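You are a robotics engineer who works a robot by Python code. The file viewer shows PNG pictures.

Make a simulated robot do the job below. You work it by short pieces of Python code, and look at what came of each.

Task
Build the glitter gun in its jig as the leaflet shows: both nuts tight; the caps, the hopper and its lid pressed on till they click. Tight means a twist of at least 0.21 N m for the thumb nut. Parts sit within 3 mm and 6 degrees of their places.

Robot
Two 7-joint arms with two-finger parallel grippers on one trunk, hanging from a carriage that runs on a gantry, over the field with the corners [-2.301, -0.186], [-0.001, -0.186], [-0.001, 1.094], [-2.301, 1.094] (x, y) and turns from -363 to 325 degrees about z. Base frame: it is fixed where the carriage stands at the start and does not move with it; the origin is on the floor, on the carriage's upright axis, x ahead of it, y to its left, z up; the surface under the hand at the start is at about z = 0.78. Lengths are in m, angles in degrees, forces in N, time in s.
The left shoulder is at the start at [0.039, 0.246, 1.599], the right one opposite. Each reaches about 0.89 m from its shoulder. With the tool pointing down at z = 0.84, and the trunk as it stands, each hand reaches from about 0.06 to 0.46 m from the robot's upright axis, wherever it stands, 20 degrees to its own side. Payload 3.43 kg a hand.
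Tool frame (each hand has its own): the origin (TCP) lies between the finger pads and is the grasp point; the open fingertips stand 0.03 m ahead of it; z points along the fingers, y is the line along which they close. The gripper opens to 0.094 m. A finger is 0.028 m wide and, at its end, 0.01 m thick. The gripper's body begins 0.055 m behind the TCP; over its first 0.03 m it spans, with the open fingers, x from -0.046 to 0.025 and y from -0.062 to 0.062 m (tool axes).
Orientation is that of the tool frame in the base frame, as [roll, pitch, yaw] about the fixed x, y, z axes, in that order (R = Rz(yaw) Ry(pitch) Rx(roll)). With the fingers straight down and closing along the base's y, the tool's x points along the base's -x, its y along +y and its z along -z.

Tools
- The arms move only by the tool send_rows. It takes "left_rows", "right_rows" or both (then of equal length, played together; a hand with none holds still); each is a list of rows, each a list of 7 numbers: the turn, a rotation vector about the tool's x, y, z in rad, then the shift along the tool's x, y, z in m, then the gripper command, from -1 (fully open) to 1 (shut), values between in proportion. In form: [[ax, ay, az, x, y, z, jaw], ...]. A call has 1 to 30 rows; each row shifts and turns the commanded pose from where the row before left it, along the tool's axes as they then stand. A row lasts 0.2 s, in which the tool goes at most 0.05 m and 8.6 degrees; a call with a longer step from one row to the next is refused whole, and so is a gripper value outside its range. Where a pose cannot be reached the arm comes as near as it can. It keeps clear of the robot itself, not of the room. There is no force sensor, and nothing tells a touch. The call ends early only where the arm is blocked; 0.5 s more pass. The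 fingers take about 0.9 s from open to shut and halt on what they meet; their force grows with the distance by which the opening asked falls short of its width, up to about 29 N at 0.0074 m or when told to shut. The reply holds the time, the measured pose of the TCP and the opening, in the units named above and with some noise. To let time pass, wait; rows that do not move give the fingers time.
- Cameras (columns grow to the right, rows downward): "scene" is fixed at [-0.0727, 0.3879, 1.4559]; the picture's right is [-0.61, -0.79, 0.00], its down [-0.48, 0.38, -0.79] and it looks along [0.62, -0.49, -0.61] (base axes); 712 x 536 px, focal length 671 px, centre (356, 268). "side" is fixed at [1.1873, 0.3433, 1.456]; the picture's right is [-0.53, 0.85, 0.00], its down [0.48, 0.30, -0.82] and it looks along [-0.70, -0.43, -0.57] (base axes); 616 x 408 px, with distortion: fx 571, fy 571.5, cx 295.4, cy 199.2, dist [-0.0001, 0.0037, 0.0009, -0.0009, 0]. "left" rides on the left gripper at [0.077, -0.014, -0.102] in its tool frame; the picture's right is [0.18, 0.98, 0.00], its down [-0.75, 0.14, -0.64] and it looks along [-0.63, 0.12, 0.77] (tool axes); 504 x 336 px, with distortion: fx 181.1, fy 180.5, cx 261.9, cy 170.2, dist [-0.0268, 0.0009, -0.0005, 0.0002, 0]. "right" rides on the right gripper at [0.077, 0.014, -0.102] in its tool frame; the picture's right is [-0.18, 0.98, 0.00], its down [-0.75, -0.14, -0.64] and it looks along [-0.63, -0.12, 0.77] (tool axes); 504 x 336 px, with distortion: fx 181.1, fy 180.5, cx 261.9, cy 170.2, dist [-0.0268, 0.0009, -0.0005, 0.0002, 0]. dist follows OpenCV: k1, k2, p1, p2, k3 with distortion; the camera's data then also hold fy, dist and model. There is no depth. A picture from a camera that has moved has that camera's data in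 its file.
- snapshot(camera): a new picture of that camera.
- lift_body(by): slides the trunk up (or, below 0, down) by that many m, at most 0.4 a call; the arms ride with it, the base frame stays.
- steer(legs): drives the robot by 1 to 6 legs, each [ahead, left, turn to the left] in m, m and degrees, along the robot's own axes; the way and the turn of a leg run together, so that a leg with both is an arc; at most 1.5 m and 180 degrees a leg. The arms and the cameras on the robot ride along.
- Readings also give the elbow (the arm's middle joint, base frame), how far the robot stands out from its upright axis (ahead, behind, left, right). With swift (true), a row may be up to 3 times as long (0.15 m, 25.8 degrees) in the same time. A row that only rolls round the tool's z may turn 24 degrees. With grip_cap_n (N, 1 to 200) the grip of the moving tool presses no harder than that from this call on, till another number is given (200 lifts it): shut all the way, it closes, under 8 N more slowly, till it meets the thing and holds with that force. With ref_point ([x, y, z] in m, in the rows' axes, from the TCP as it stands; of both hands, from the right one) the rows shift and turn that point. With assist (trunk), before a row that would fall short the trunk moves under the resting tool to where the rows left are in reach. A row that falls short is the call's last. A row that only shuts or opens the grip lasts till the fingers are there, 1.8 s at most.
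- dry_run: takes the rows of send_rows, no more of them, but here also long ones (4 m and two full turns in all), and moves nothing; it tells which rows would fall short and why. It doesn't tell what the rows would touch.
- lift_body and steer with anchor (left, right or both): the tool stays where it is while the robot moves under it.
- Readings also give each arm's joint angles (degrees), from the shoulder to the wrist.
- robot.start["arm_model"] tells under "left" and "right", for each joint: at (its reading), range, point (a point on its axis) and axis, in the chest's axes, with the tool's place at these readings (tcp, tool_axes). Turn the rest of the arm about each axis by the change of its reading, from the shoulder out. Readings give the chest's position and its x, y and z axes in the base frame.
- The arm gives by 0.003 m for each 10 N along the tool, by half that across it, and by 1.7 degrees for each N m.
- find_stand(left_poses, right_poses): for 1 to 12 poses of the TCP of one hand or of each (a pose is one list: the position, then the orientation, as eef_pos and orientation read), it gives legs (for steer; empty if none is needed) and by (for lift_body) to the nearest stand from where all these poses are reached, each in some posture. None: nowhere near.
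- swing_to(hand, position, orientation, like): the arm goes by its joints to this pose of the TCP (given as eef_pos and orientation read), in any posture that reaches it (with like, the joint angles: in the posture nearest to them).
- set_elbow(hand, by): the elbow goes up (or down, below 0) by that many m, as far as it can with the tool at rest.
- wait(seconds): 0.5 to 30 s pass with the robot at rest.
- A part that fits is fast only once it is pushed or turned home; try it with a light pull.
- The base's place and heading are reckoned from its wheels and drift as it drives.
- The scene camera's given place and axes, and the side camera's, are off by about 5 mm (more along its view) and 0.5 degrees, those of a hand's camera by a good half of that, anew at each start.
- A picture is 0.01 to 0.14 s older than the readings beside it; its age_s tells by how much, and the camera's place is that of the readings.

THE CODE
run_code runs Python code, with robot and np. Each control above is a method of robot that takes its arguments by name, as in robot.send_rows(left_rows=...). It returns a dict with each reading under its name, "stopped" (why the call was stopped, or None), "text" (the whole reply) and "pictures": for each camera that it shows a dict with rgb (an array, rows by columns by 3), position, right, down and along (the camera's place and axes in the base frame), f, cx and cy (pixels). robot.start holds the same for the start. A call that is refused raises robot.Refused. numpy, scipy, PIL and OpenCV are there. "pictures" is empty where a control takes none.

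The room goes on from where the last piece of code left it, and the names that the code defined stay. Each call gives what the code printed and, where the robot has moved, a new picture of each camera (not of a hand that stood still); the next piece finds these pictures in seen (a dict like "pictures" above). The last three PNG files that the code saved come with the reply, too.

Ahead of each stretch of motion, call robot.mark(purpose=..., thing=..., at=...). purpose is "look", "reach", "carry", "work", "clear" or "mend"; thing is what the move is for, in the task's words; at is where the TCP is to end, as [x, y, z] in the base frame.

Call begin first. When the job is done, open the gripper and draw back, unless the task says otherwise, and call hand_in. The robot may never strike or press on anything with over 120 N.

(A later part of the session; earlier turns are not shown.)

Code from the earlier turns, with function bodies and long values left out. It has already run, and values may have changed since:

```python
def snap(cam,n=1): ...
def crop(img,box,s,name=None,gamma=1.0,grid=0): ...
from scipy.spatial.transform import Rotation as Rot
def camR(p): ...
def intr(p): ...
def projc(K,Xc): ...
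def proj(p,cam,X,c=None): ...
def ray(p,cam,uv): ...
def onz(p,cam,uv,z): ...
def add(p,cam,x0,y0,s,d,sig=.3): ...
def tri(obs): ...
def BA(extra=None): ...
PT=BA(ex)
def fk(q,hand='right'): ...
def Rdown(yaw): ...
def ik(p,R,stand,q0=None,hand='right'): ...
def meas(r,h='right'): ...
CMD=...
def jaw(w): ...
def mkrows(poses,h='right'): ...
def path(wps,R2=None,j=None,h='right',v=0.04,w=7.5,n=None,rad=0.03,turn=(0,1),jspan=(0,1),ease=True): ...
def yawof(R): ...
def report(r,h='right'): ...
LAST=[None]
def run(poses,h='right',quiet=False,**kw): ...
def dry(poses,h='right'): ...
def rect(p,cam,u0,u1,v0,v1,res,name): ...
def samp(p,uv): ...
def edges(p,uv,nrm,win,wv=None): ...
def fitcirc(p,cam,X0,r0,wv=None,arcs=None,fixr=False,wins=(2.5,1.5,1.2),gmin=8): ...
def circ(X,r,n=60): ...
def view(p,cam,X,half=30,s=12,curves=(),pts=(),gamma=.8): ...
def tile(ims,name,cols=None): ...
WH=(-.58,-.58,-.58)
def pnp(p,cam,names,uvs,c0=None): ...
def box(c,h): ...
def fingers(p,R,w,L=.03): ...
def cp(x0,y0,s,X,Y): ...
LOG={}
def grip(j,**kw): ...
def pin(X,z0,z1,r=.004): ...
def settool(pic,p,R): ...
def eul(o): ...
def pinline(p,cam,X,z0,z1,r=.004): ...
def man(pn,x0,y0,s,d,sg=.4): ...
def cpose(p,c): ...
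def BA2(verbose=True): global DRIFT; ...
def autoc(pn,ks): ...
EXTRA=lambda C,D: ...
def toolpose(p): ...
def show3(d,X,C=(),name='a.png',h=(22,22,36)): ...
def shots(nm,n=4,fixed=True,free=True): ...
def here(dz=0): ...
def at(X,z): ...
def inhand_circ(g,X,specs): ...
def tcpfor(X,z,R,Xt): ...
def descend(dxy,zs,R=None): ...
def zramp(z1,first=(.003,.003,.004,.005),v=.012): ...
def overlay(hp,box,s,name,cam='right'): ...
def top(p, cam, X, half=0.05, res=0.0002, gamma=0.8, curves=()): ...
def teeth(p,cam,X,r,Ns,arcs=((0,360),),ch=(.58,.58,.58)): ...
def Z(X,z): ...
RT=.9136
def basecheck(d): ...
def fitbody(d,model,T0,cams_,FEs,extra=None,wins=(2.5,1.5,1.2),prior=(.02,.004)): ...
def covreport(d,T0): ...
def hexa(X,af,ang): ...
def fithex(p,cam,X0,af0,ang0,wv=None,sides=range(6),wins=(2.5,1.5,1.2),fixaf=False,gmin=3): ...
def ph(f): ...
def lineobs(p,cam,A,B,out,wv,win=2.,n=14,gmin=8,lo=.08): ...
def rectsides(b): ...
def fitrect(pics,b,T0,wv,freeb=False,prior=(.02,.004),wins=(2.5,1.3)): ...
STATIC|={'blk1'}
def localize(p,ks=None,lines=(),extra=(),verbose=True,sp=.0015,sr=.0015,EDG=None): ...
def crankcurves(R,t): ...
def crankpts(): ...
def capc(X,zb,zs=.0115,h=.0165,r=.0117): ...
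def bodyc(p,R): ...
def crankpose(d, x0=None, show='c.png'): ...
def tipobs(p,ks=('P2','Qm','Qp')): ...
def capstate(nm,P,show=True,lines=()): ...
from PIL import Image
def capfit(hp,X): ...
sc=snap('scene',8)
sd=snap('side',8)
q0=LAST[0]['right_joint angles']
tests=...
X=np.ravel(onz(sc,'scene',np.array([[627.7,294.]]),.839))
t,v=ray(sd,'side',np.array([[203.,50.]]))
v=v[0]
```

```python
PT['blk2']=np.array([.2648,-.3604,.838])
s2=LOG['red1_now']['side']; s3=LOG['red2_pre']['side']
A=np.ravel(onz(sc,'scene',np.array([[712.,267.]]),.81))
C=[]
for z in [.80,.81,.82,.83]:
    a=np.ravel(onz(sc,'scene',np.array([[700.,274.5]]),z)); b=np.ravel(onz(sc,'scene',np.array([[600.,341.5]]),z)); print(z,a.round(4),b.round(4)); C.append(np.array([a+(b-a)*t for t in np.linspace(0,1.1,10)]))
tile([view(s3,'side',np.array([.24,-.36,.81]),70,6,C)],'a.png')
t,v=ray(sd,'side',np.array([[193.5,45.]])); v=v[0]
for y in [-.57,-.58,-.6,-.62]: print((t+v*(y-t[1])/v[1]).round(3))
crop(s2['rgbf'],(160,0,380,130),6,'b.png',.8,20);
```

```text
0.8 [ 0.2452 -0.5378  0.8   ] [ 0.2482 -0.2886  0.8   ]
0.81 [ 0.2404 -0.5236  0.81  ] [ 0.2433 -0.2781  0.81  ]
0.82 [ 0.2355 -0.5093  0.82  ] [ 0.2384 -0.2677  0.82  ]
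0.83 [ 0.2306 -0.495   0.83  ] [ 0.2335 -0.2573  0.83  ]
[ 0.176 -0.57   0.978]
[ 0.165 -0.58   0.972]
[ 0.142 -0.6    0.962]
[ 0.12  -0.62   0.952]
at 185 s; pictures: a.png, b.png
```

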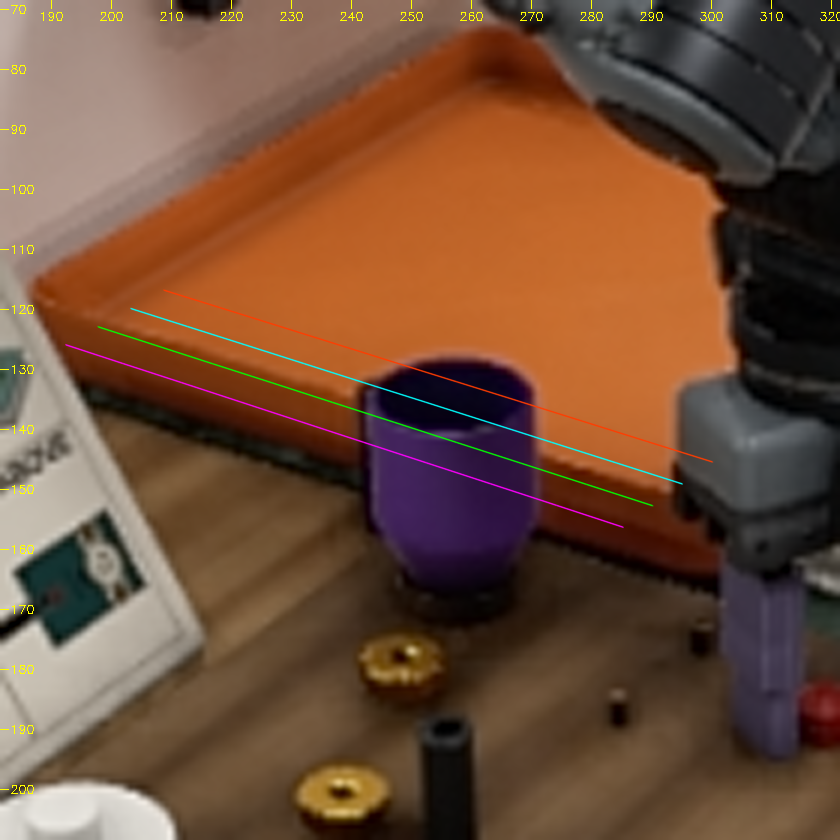

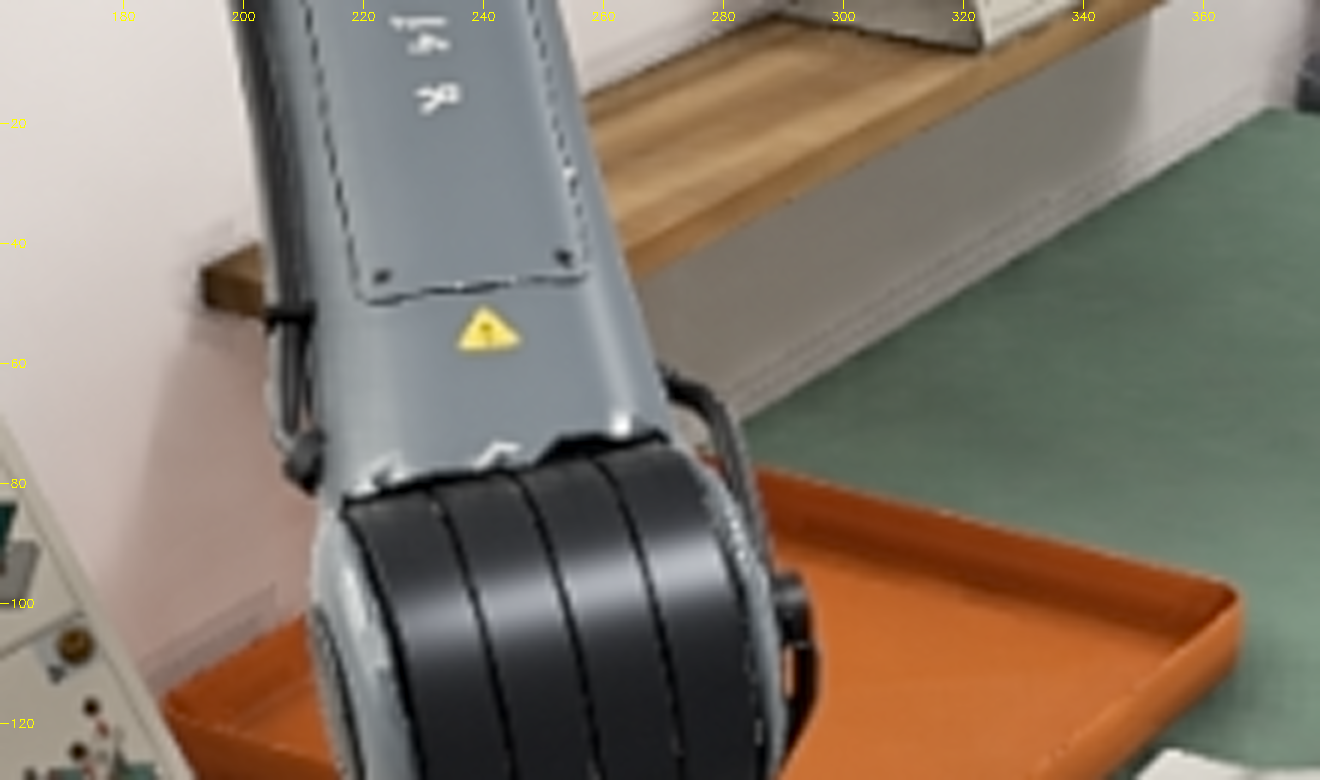

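```python
robot.mark(purpose='clear',thing='red cap',at=list(at(here(),.95)))
r=grip(jaw(.034),grip_cap_n=200)
R=Rdown(65); X=PT['blk2']
ps=path([at(here(),.965),at(X,.94),at(X,.882)],R,rad=.035); print(len(ps)); dry(ps)
chk=ps+[(at(X,.849),R,1.),(at(X,.90),R,1.),(at(X,.96),R,1.),(np.array([.31,-.30,.975]),R,1.),(np.array([.45,-.12,1.0]),R,1.),(np.array([.574,.032,1.005]),R,1.)]; dry(chk)
```

```text
t 186.6 pos [ 0.5752 -0.0214  0.8911] err mm [ 0.7 -0.5  1.1] rot err [ 0.04 -0.14  0.1 ] yaw 60.1 w 0.0339 q [56.5, 53.0, -88.0, 81.6, -61.7, -15.7, 99.6] chest 1.4199 
19
every row is in reach
every row is in reach
at 187 s; pictures: scene, right, side
```

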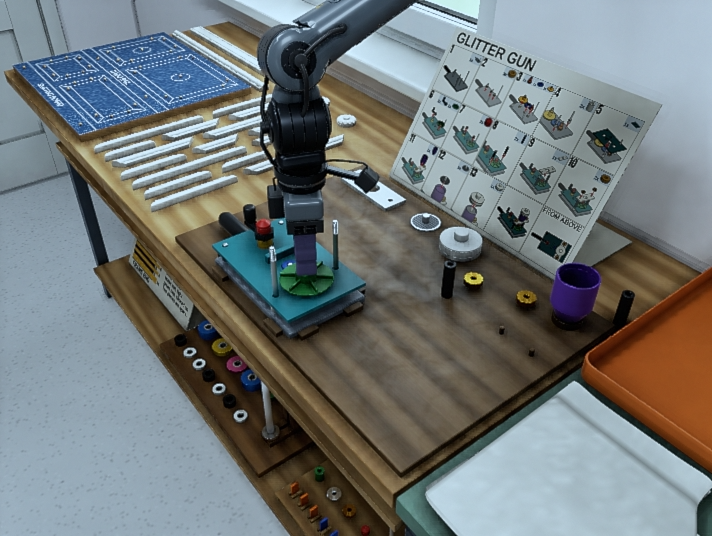

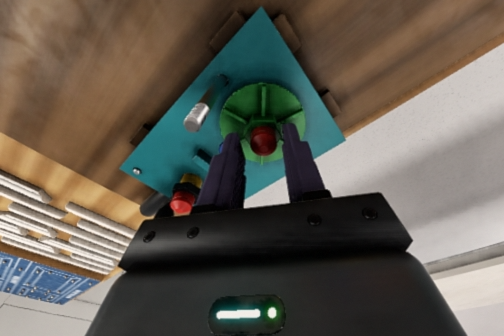

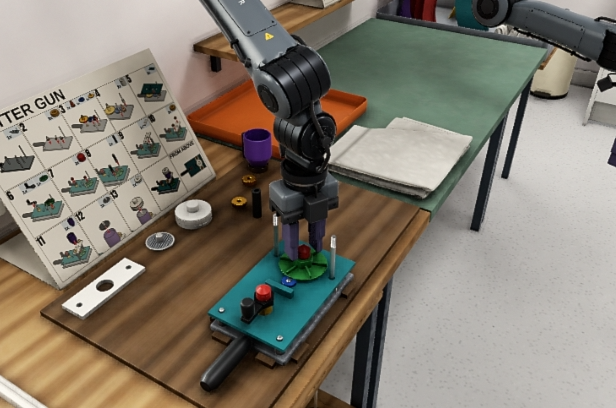

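```python
print(sorted([(LOG[k]['r']['right_elbow'][1],k,LOG[k]['r']['right_elbow']) for k in LOG])[:5])
def world(q,cz=1.42):
    Rc_=Rot.from_euler('z',45.46,degrees=True).as_matrix(); t,Rq,pts=fk(q); return pts@Rc_.T+[-.0043,-.0806,cz]
for cz in [1.42,1.52,1.6]:
    q=np.array(LAST[0]['right_joint angles']); print(cz)
    for i,(p,R_,j) in enumerate(chk):
        q,e=ik(p,R_,(-.0043,-.0806,45.46,cz),q)
        if i in (8,12,14,18,19,21,22,23,24): print('  ',p.round(3),q.round(0),'elbow',world(q,cz)[3].round(3),'sh',world(q,cz)[1].round(3),round(e,1))
lp=robot.snapshot(camera='left')['pictures']['left']; Image.fromarray(lp['rgb'].astype(np.uint8)).resize((1008,672)).save('a.png')
Image.fromarray(np.hstack([robot.start['pictures'][c]['rgb'] for c in ['left','right']]).astype(np.uint8)).resize((2016,672)).save('b.png')
```

```text
[(-0.3808, 'wh1_grip', [0.4753, -0.3808, 1.2912]), (-0.3808, 'wh1_pre', [0.4753, -0.3808, 1.2912]), (-0.3799, 'green_grip', [0.4859, -0.3799, 1.3154]), (-0.3771, 'green_pre', [0.4873, -0.3771, 1.3114]), (-0.3568, 'crank_grip', [0.4886, -0.3568, 1.291])]
1.42
   [ 0.437 -0.171  0.954] [ 49.  82. -92. 125. -56. -27. 108.] elbow [ 0.476 -0.416  1.369] sh [ 0.199 -0.225  1.42 ] 0.0
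   [ 0.336 -0.283  0.946] [  35.   97. -107.  136.  -23.  -38.   84.] elbow [ 0.432 -0.473  1.423] sh [ 0.199 -0.225  1.42 ] 0.0
   [ 0.292 -0.331  0.942] [  28.   99. -118.  136.    0.  -38.   67.] elbow [ 0.424 -0.48   1.435] sh [ 0.199 -0.225  1.42 ] 0.0
   [ 0.265 -0.36   0.882] [  23.   87. -125.  125.   16.  -37.   63.] elbow [ 0.44  -0.46   1.371] sh [ 0.199 -0.225  1.42 ] 0.0
   [ 0.265 -0.36   0.849] [  22.   81. -125.  119.   16.  -36.   66.] elbow [ 0.444 -0.447  1.339] sh [ 0.199 -0.225  1.42 ] 0.0
   [ 0.265 -0.36   0.96 ] [  21.  101. -123.  138.   14.  -36.   56.] elbow [ 0.418 -0.483  1.453] sh [ 0.199 -0.225  1.42 ] 0.0
   [ 0.31  -0.3    0.975] [  29.  103. -107.  142.  -16.  -39.   77.] elbow [ 0.418 -0.483  1.456] sh [ 0.199 -0.225  1.42 ] 0.0
   [ 0.45 -0.12  1.  ] [ 59.  77. -89. 127. -70. -23. 116.] elbow [ 0.495 -0.385  1.365] sh [ 0.199 -0.225  1.42 ] 0.0
   [0.574 0.032 1.005] [ 70.  52. -87.  89. -77. -12. 106.] elbow [ 0.53  -0.24   1.342] sh [ 0.199 -0.225  1.42 ] 0.0
1.52
   [ 0.437 -0.171  0.954] [ 41.  72. -96. 109. -41. -29.  98.] elbow [ 0.482 -0.383  1.416] sh [ 0.199 -0.225  1.52 ] 0.0
   [ 0.336 -0.283  0.946] [  27.   81. -108.  118.  -12.  -36.   82.] elbow [ 0.455 -0.435  1.441] sh [ 0.199 -0.225  1.52 ] 0.0
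   [ 0.292 -0.331  0.942] [  19.   81. -114.  118.    5.  -37.   72.] elbow [ 0.445 -0.446  1.44 ] sh [ 0.199 -0.225  1.52 ] 0.0
   [ 0.265 -0.36   0.882] [  14.   71. -116.  106.   14.  -34.   71.] elbow [ 0.434 -0.429  1.383] sh [ 0.199 -0.225  1.52 ] 0.0
   [ 0.265 -0.36   0.849] [  13.   66. -116.   98.   13.  -32.   74.] elbow [ 0.427 -0.417  1.356] sh [ 0.199 -0.225  1.52 ] 0.0
   [ 0.265 -0.36   0.96 ] [  14.   83. -117.  121.   15.  -37.   64.] elbow [ 0.439 -0.456  1.451] sh [ 0.199 -0.225  1.52 ] 0.0
   [ 0.31  -0.3    0.975] [  23.   85. -109.  125.   -6.  -39.   76.] elbow [ 0.447 -0.451  1.464] sh [ 0.199 -0.225  1.52 ] 0.0
   [ 0.45 -0.12  1.  ] [ 49.  69. -94. 113. -54. -28. 105.] elbow [ 0.495 -0.36   1.421] sh [ 0.199 -0.225  1.52 ] 0.0
   [0.574 0.032 1.005] [ 62.  46. -91.  76. -64. -14.  98.] elbow [ 0.516 -0.217  1.397] sh [ 0.199 -0.225  1.52 ] 0.0
1.6
   [ 0.437 -0.171  0.954] [  36.   62. -100.   94.  -31.  -26.   93.] elbow [ 0.477 -0.349  1.447] sh [ 0.199 -0.225  1.6  ] 0.0
   [ 0.336 -0.283  0.946] [  24.   69. -109.  102.   -7.  -32.   82.] elbow [ 0.452 -0.402  1.457] sh [ 0.199 -0.225  1.6  ] 0.0
   [ 0.292 -0.331  0.942] [  17.   68. -114.  102.    6.  -33.   77.] elbow [ 0.44  -0.415  1.452] sh [ 0.199 -0.225  1.6  ] 0.0
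   [ 0.265 -0.36   0.882] [  11.   58. -115.   87.   12.  -28.   78.] elbow [ 0.412 -0.399  1.4  ] sh [ 0.199 -0.225  1.6  ] 0.0
   [ 0.265 -0.36   0.849] [   9.   53. -114.   78.   11.  -25.   80.] elbow [ 0.397 -0.385  1.374] sh [ 0.199 -0.225  1.6  ] 0.0
   [ 0.265 -0.36   0.96 ] [  13.   71. -116.  105.   14.  -34.   71.] elbow [ 0.433 -0.429  1.462] sh [ 0.199 -0.225  1.6  ] 0.0
   [ 0.31  -0.3    0.975] [  21.   73. -110.  110.   -2.  -35.   78.] elbow [ 0.449 -0.42   1.477] sh [ 0.199 -0.225  1.6  ] 0.0
   [ 0.45 -0.12  1.  ] [ 43.  62. -97.  99. -42. -27.  97.] elbow [ 0.49  -0.333  1.46 ] sh [ 0.199 -0.225  1.6  ] 0.0
   [0.574 0.032 1.005] [ 56.  38. -94.  62. -55. -11.  91.] elbow [ 0.496 -0.186  1.438] sh [ 0.199 -0.225  1.6  ] 0.0
at 187 s; pictures: a.png
```

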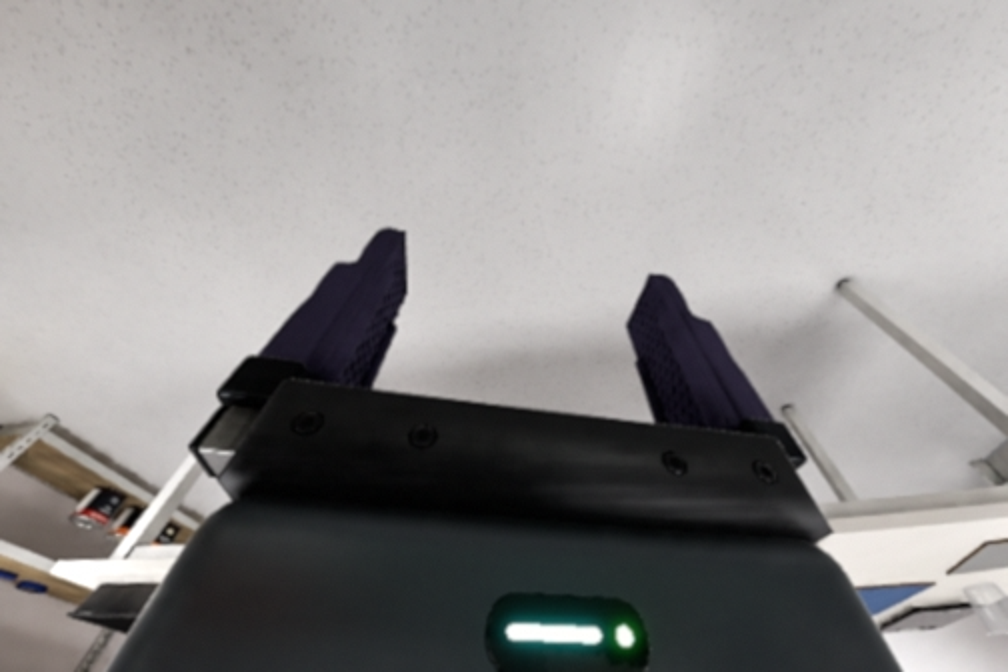

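```python
def lift(dz):
    r=robot.lift_body(by=dz); LAST[0]=r
    if r['stopped']: print(r['text']); raise RuntimeError('stopped')
    for h in CMD: CMD[h][0]=CMD[h][0]+[0,0,dz]
    report(r); return r
robot.mark(purpose='clear',thing='red cap',at=list(at(here(),1.01)))
lift(.12)
R=Rdown(65); X=PT['blk2']
ps=path([at(X,.935),at(X,.882)],R,rad=.035); print(len(ps)); dry(ps)
```

```text
t 188.7 pos [ 0.5739 -0.0197  1.0107] err mm [-0.6  1.2  0.7] rot err [0.  0.  0.1] yaw 60.1 w 0.0339 q [57.1, 52.9, -88.9, 81.7, -61.5, -15.3, 100.0] chest 1.5384 
17
every row is in reach
at 189 s; pictures: scene, right, left, side
```

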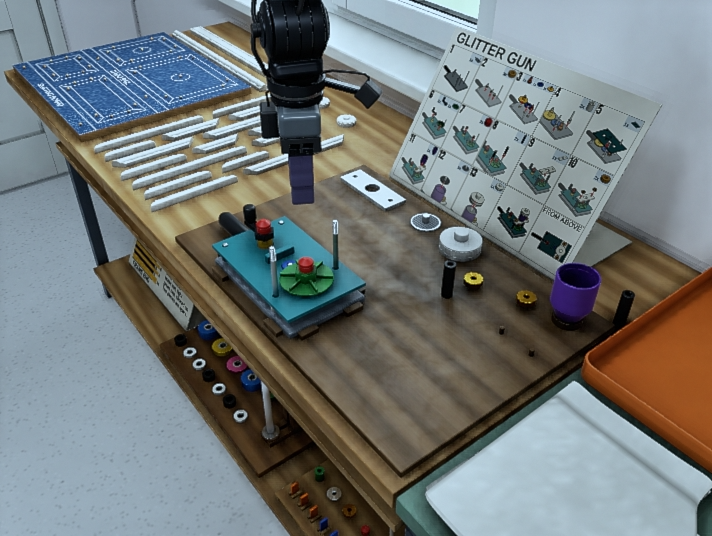

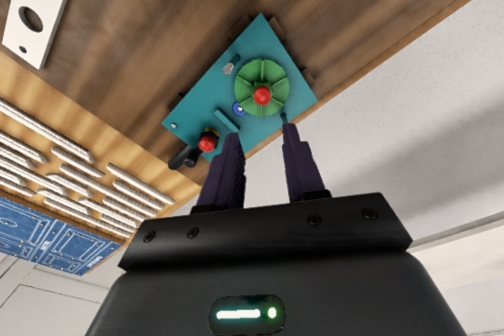

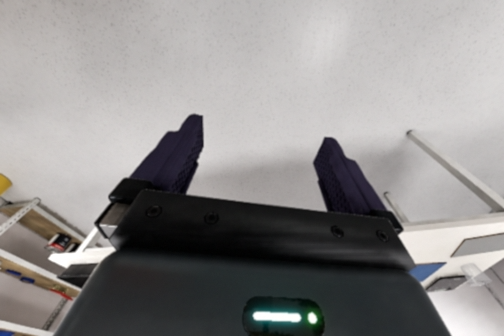

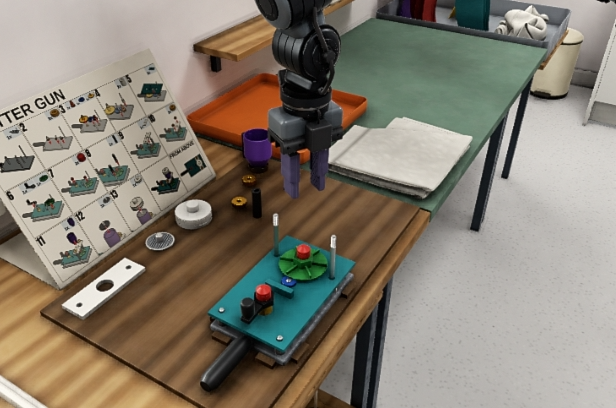

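```python
robot.mark(purpose='reach',thing='long spacer',at=list(at(X,.849)))
r=run(ps); print(r['right_elbow'])
d=shots('blk2_hover',6); hp=d['right']; tp,tR=localize(hp,EDG=[])
show3(d,X-[0,0,.02],[circ(X,.0083),circ(X,.0047),circ(X-[0,0,.06],.0083)],h=(29,29,29))
```

```text
t 192.5 pos [ 0.2642 -0.3603  0.8848] err mm [-0.6  0.1  2.8] rot err [-0.22 -0.01 -0.2 ] yaw 64.8 w 0.0339 q [11.9, 68.2, -114.4, 101.8, 12.7, -33.0, 72.6] chest 1.5399 
[0.4254, -0.4237, 1.3892]
loc [] edges [] res 0.00 nu deg [0. 0. 0.] mm [0. 0. 0.] tcp [ 0.2646 -0.3604  0.8827] sd [1.5 1.5 1.5]
at 192 s; pictures: scene, right, side, a.png
```

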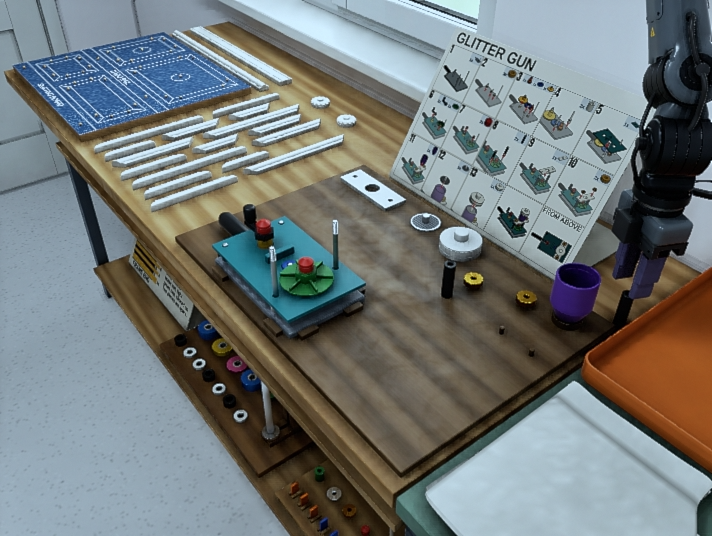

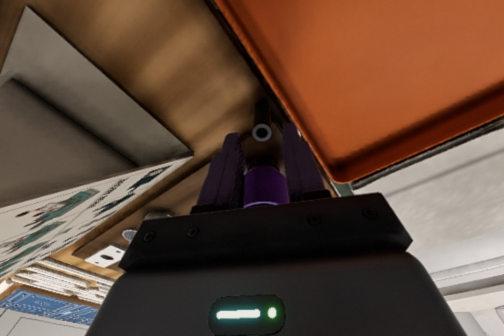

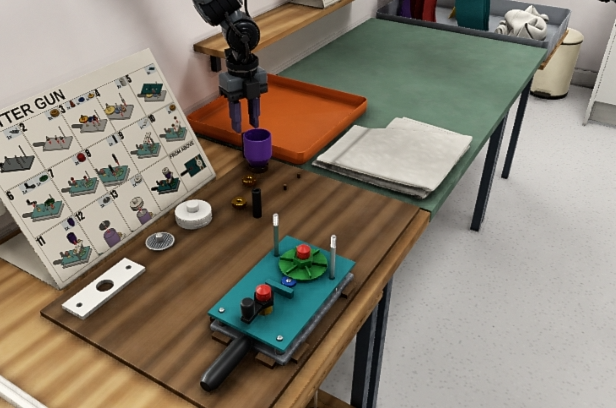

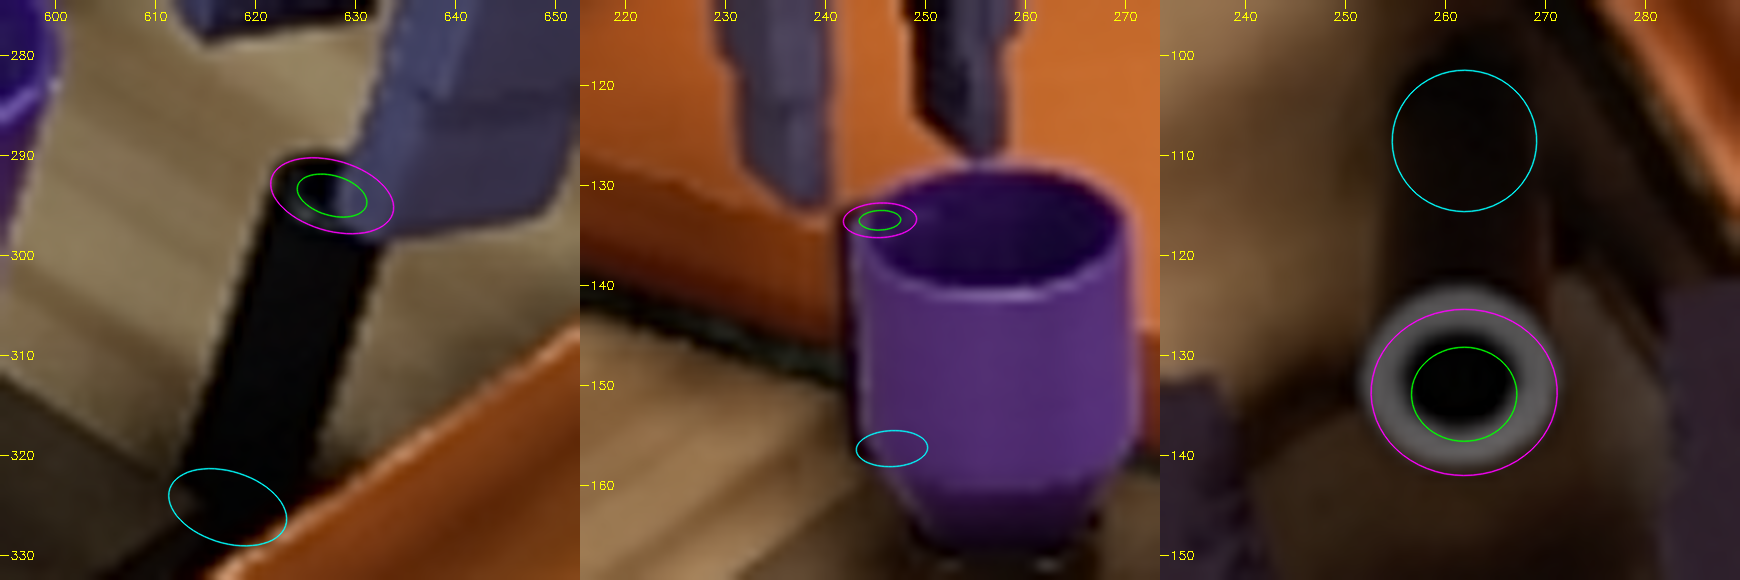

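```python
r=run(path([at(X+[.0002,-.0004,0],.848)],n=4))
d=shots('blk2_pre',6); hp=d['right']; tp,tR=toolpose(hp)
GR=(.58,.58,.58)
for dz in [0,-.002]:
    for r0,wv in [(.0047,GR),(.0088,WH)]:
        f=fitcirc(hp,'right',X+[0,0,dz],r0,wv,wins=(3,1.5,1.2),gmin=4)
        if f: print(dz,'r %.2f inl %.2f'%(f['r']*1e3,f['inl']),(tR.T@(f['X']-tp)*1e3).round(2))
show3(d,X-[0,0,.02],[circ(X,.0088),circ(X,.0047),circ(X-[0,0,.06],.0088)],h=(29,29,36))
```

```text
t 193.7 pos [ 0.2631 -0.3619  0.8492] err mm [-1.9 -1.1  1.2] rot err [-0.22 -0.01 -0.2 ] yaw 64.8 w 0.0339 q [12.0, 62.8, -115.4, 94.0, 12.2, -30.6, 75.8] chest 1.54 
0 r 5.18 inl 1.00 [ 1.06  0.94 10.3 ]
0 r 8.54 inl 1.00 [ 0.92  0.87 10.3 ]
-0.002 r 5.27 inl 1.00 [-0.32  0.7  12.3 ]
-0.002 r 8.69 inl 1.00 [-0.46  0.63 12.3 ]
at 194 s; pictures: scene, right, side, a.png
```

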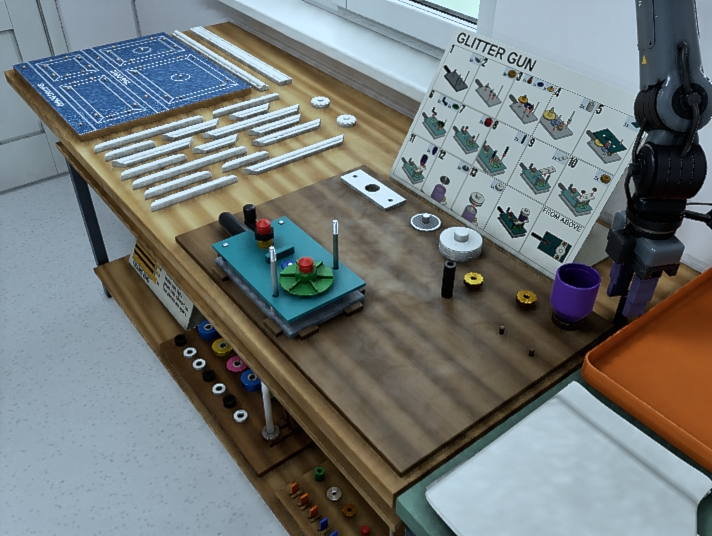

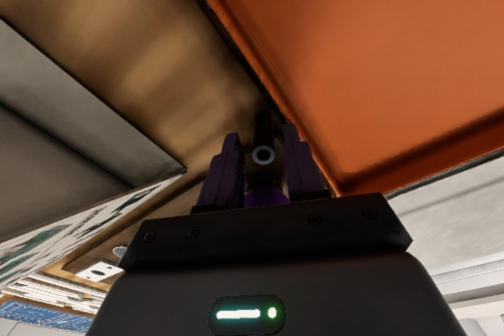

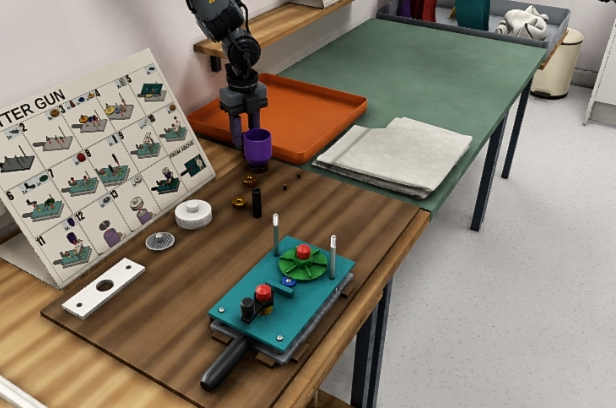

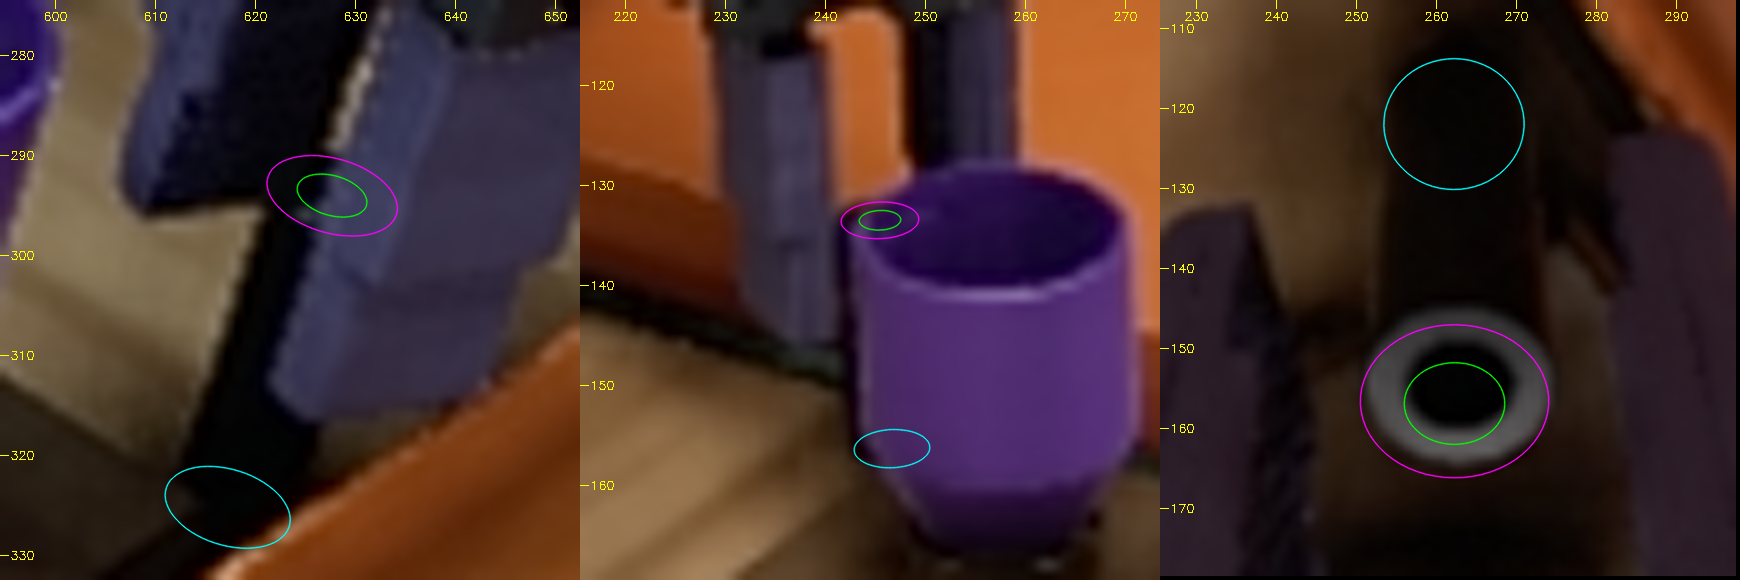

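```python
r=grip(1.0)
d=shots('blk2_grip',6,fixed=False)
def sp_inhand(hp,z):
    tp,tR=toolpose(hp); X=tp+tR@[0,0,z]; o=[]
    for r0,wv in [(.0052,GR),(.0086,WH)]:
        f=fitcirc(hp,'right',X,r0,wv,wins=(3,1.5,1.2),gmin=4)
        if f: print('  r %.2f inl %.2f'%(f['r']*1e3,f['inl']),(tR.T@(f['X']-tp)*1e3).round(2)); o.append(tR.T@(f['X']-tp))
    return o
sp_inhand(d['right'],.011)
Xt=np.array([.0005,0,.011]); HS=.060
T=tcpfor(PT['Rp'],RT+.006+.071,R,Xt)
ps=path([at(here(),.975),[.45,-.12,1.015],at(T,1.025),T],R,rad=.035); print(len(ps)); dry(ps)
robot.mark(purpose='carry',thing='long spacer',at=list(T))
r=run(ps)
d=shots('blk2_over',8); hp=d['right']; tp,tR=localize(hp,sp=.003); sp_inhand(hp,.011)
W=tp+tR@Xt; B=W+tR@[0,0,HS]; print('bottom',B,'off',((PT['Rp']-B)[:2]*1e3).round(2))
RP=np.array([*PT['Rp'][:2],RT])
show3(d,B,[circ(B,.0086),circ(RP,.0039),circ(W,.0086)],h=(18,18,29))
```

```text
t 194.6 pos [ 0.2642 -0.3611  0.8499] err mm [-0.8 -0.3  1.9] rot err [-0.22 -0.01 -0.2 ] yaw 64.8 w 0.0164 q [11.9, 62.8, -115.4, 94.0, 12.3, -30.7, 75.8] chest 1.54 
  r 5.35 inl 0.79 [ 0.63  0.   11.  ]
  r 8.57 inl 0.44 [ 0.28  0.08 11.  ]
21
every row is in reach
t 199.3 pos [0.5734 0.0331 0.993 ] err mm [-1.   0.5  2.4] rot err [-0.22 -0.01 -0.2 ] yaw 64.8 w 0.0164 q [57.2, 42.8, -87.9, 70.4, -62.4, -15.2, 94.1] chest 1.5381 
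loc [] edges [14, 16, 19, 14] res 0.22 nu deg [0.01 0.03 0.11] mm [ 0.18  0.2  -0.03] tcp [0.5743 0.0329 0.9912] sd [0.32 0.32 0.33]
  r 5.69 inl 0.44 [-2.38 -0.69 10.99]
  r 10.08 inl 0.36 [-0.04  0.22 11.  ]
bottom [0.5741 0.0322 0.9202] off [ 0.1  -0.05]
at 199 s; pictures: scene, right, side, a.png
```

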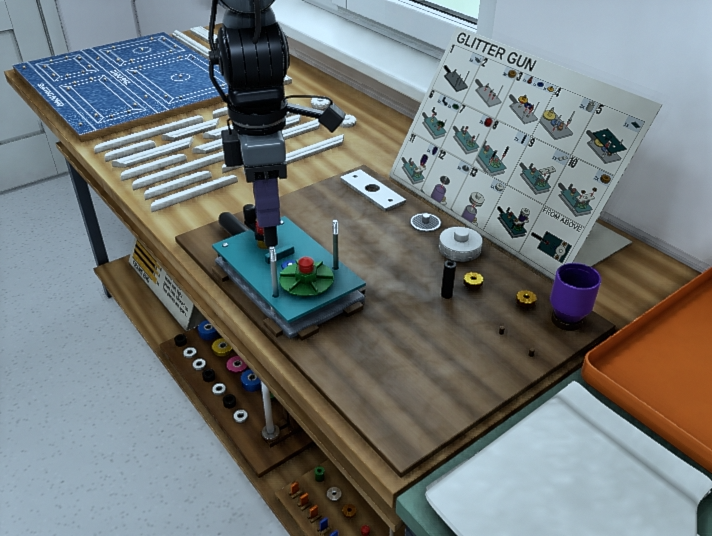

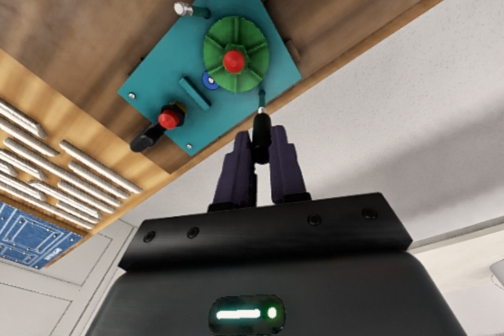

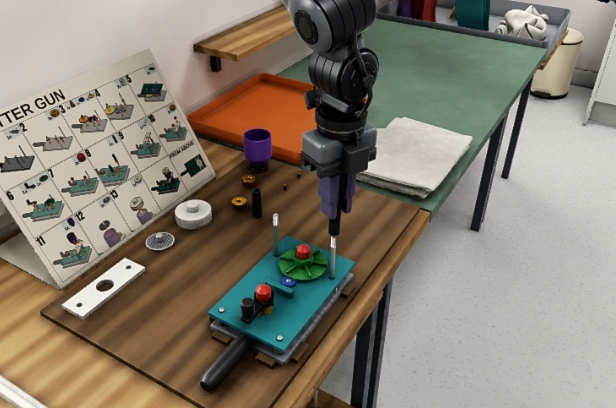

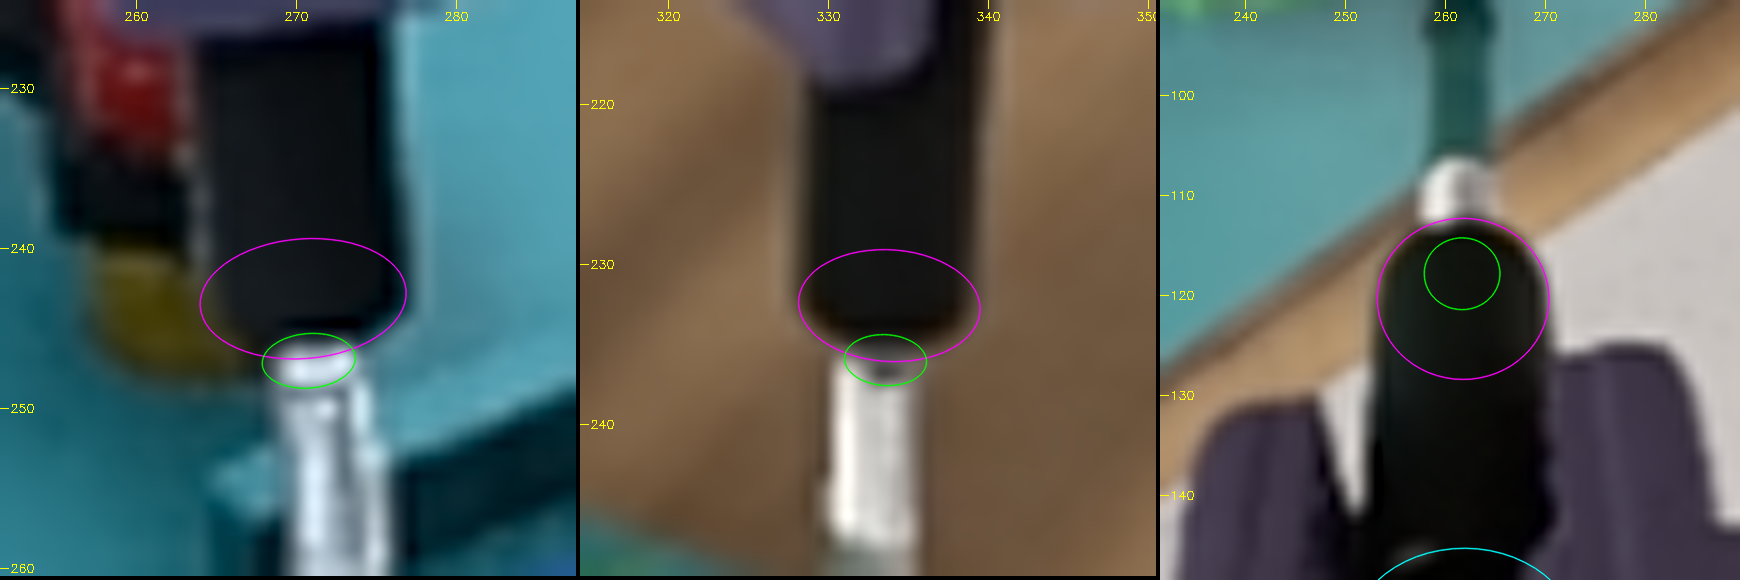

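```python
robot.mark(purpose='carry',thing='long spacer',at=list(at(here(),.900)))
r=run(descend([.0001,-.0002],[.988,.985,.982,.979,.975]))
d=shots('blk2_in',6); hp=d['right']; tp,tR=localize(hp,sp=.003)
W=tp+tR@Xt; B=W+tR@[0,0,HS]; print('bottom',B,'off',((PT['Rp']-B)[:2]*1e3).round(2))
show3(d,B,[circ(B,.0086),circ(RP,.0039),circ(W,.0086)],h=(18,18,29))
```

```text
t 200.7 pos [0.5742 0.0327 0.9757] err mm [-0.3  0.3  0.7] rot err [-0.22 -0.01 -0.2 ] yaw 64.8 w 0.0164 q [56.1, 41.4, -88.3, 67.4, -60.5, -14.8, 92.4] chest 1.5381 
loc [] edges [14, 16, 19, 14] res 0.24 nu deg [0.01 0.01 0.08] mm [0.67 0.05 0.62] tcp [0.5751 0.0325 0.9758] sd [0.26 0.29 0.29]
bottom [0.5749 0.0318 0.9048] off [-0.69  0.35]
at 201 s; pictures: scene, right, side, a.png
```

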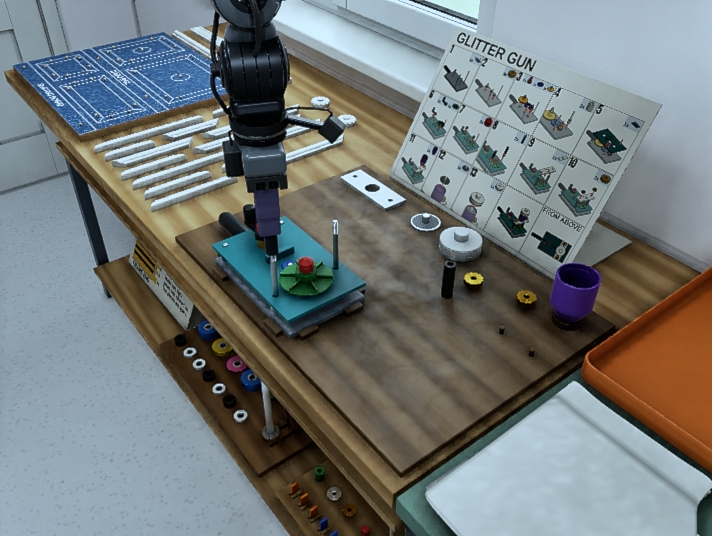

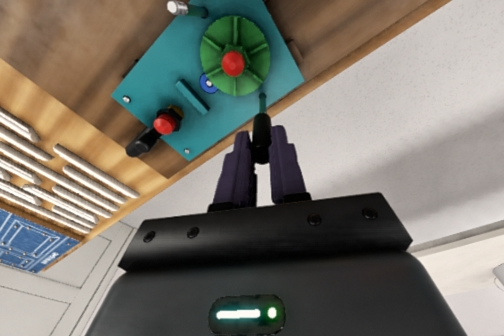

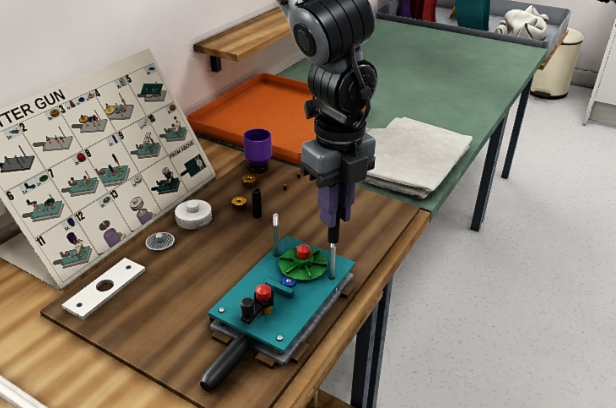

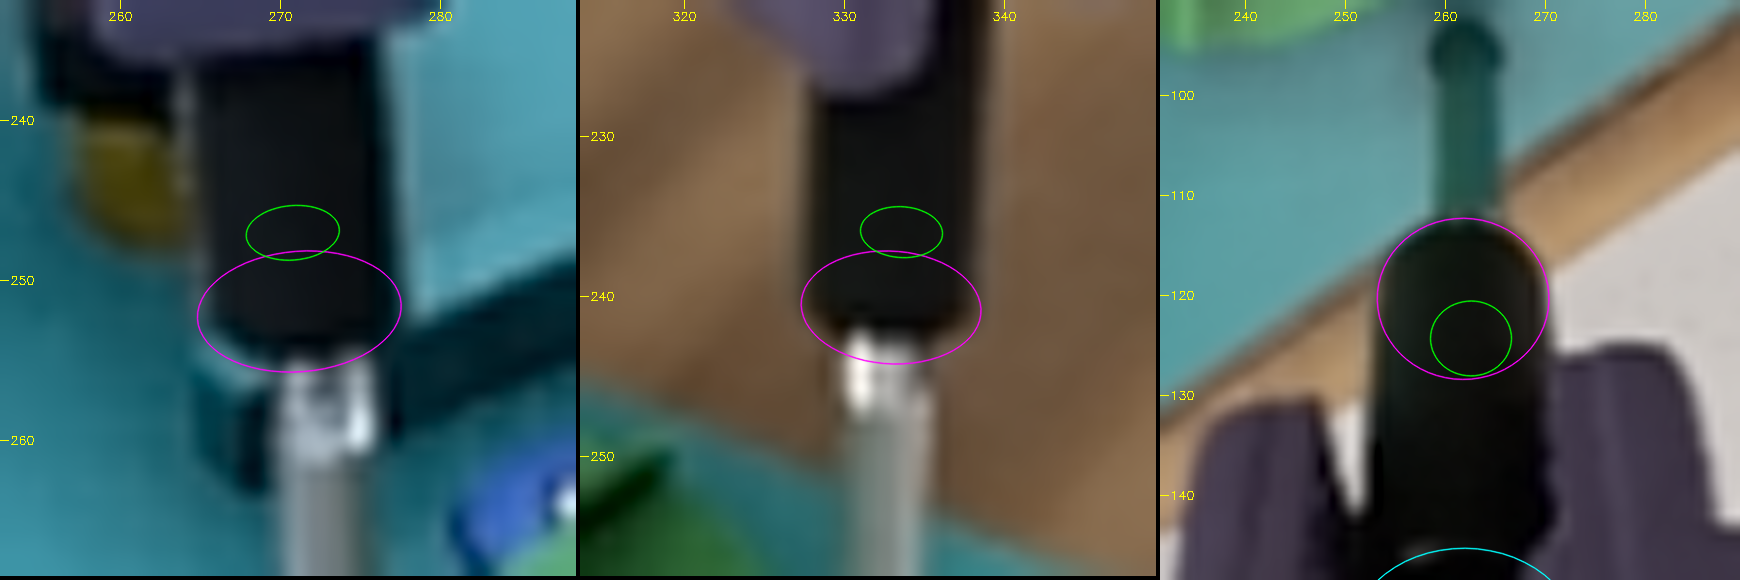

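```python
r=run(descend([-.0003,.0001],zramp(.8978,first=(.006,),v=.02)))
d=shots('blk2_down',4); tp,tR=localize(d['right'],sp=.003)
robot.mark(purpose='clear',thing='long spacer',at=list(at(here(),.96)))
r=grip(jaw(.034))
X=PT['blk1']; STATIC.discard('blk1')
ps=path([at(here(),.968),[.50,-.10,.945],at(X,.915),at(X,.856)],R,rad=.03); print(len(ps)); dry(ps)
robot.mark(purpose='reach',thing='long spacer',at=list(at(X,.856)))
r=run(ps)
d=shots('blk1_pre',6); hp=d['right']; tp,tR=localize(hp,sp=.003); sp_inhand(hp,tp[2]-X[2])
show3(d,X-[0,0,.02],[circ(X,.0086),circ(X,.0052),circ(X-[0,0,.06],.0086)],h=(29,29,36))
ST=np.array([*PT['Rp'][:2],.8287+.0595])
tile([view(d[c],c,ST-[0,0,.02],36,10,[circ(ST,.0086),circ(ST-[0,0,.0595],.0086)]) for c in ['scene','side']],'b.png')
```

```text
t 202.3 pos [0.5731 0.032  0.8991] err mm [-1.1 -0.5  1.3] rot err [-0.31  0.04  0.  ] yaw 65.0 w 0.0164 q [51.4, 32.1, -92.3, 49.7, -51.3, -9.8, 85.4] chest 1.5377 
loc [] edges [13, 16, 12, 13] res 0.25 nu deg [ 0.02  0.06 -0.04] mm [ 0.2  -0.2   1.45] tcp [0.5741 0.0322 0.8996] sd [0.23 0.21 0.35]
t 203.0 pos [0.5732 0.0318 0.899 ] err mm [-1.  -0.7  1.2] rot err [-0.22 -0.01 -0.2 ] yaw 64.8 w 0.0345 q [51.4, 32.2, -92.3, 49.7, -51.3, -9.8, 85.4] chest 1.5377 
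13
every row is in reach
t 206.1 pos [ 0.4575 -0.1975  0.8572] err mm [ 0.5 -1.   1.2] rot err [-0.18  0.08 -0.1 ] yaw 64.9 w 0.0345 q [31.2, 59.9, -97.2, 84.4, -26.9, -20.5, 84.6] chest 1.5382 
loc ['b3', 'nut1', 'b2', 'b1'] edges [] res 0.28 nu deg [-0.   -0.03 -0.08] mm [ 1.03 -0.66  0.34] tcp [ 0.4581 -0.1974  0.8566] sd [0.3  0.23 0.56]
  r 5.43 inl 0.74 [-0.52  0.73  5.63]
  r 7.66 inl 0.35 [1.4  0.59 5.63]
at 206 s; pictures: scene, right, side, a.png, b.png
```

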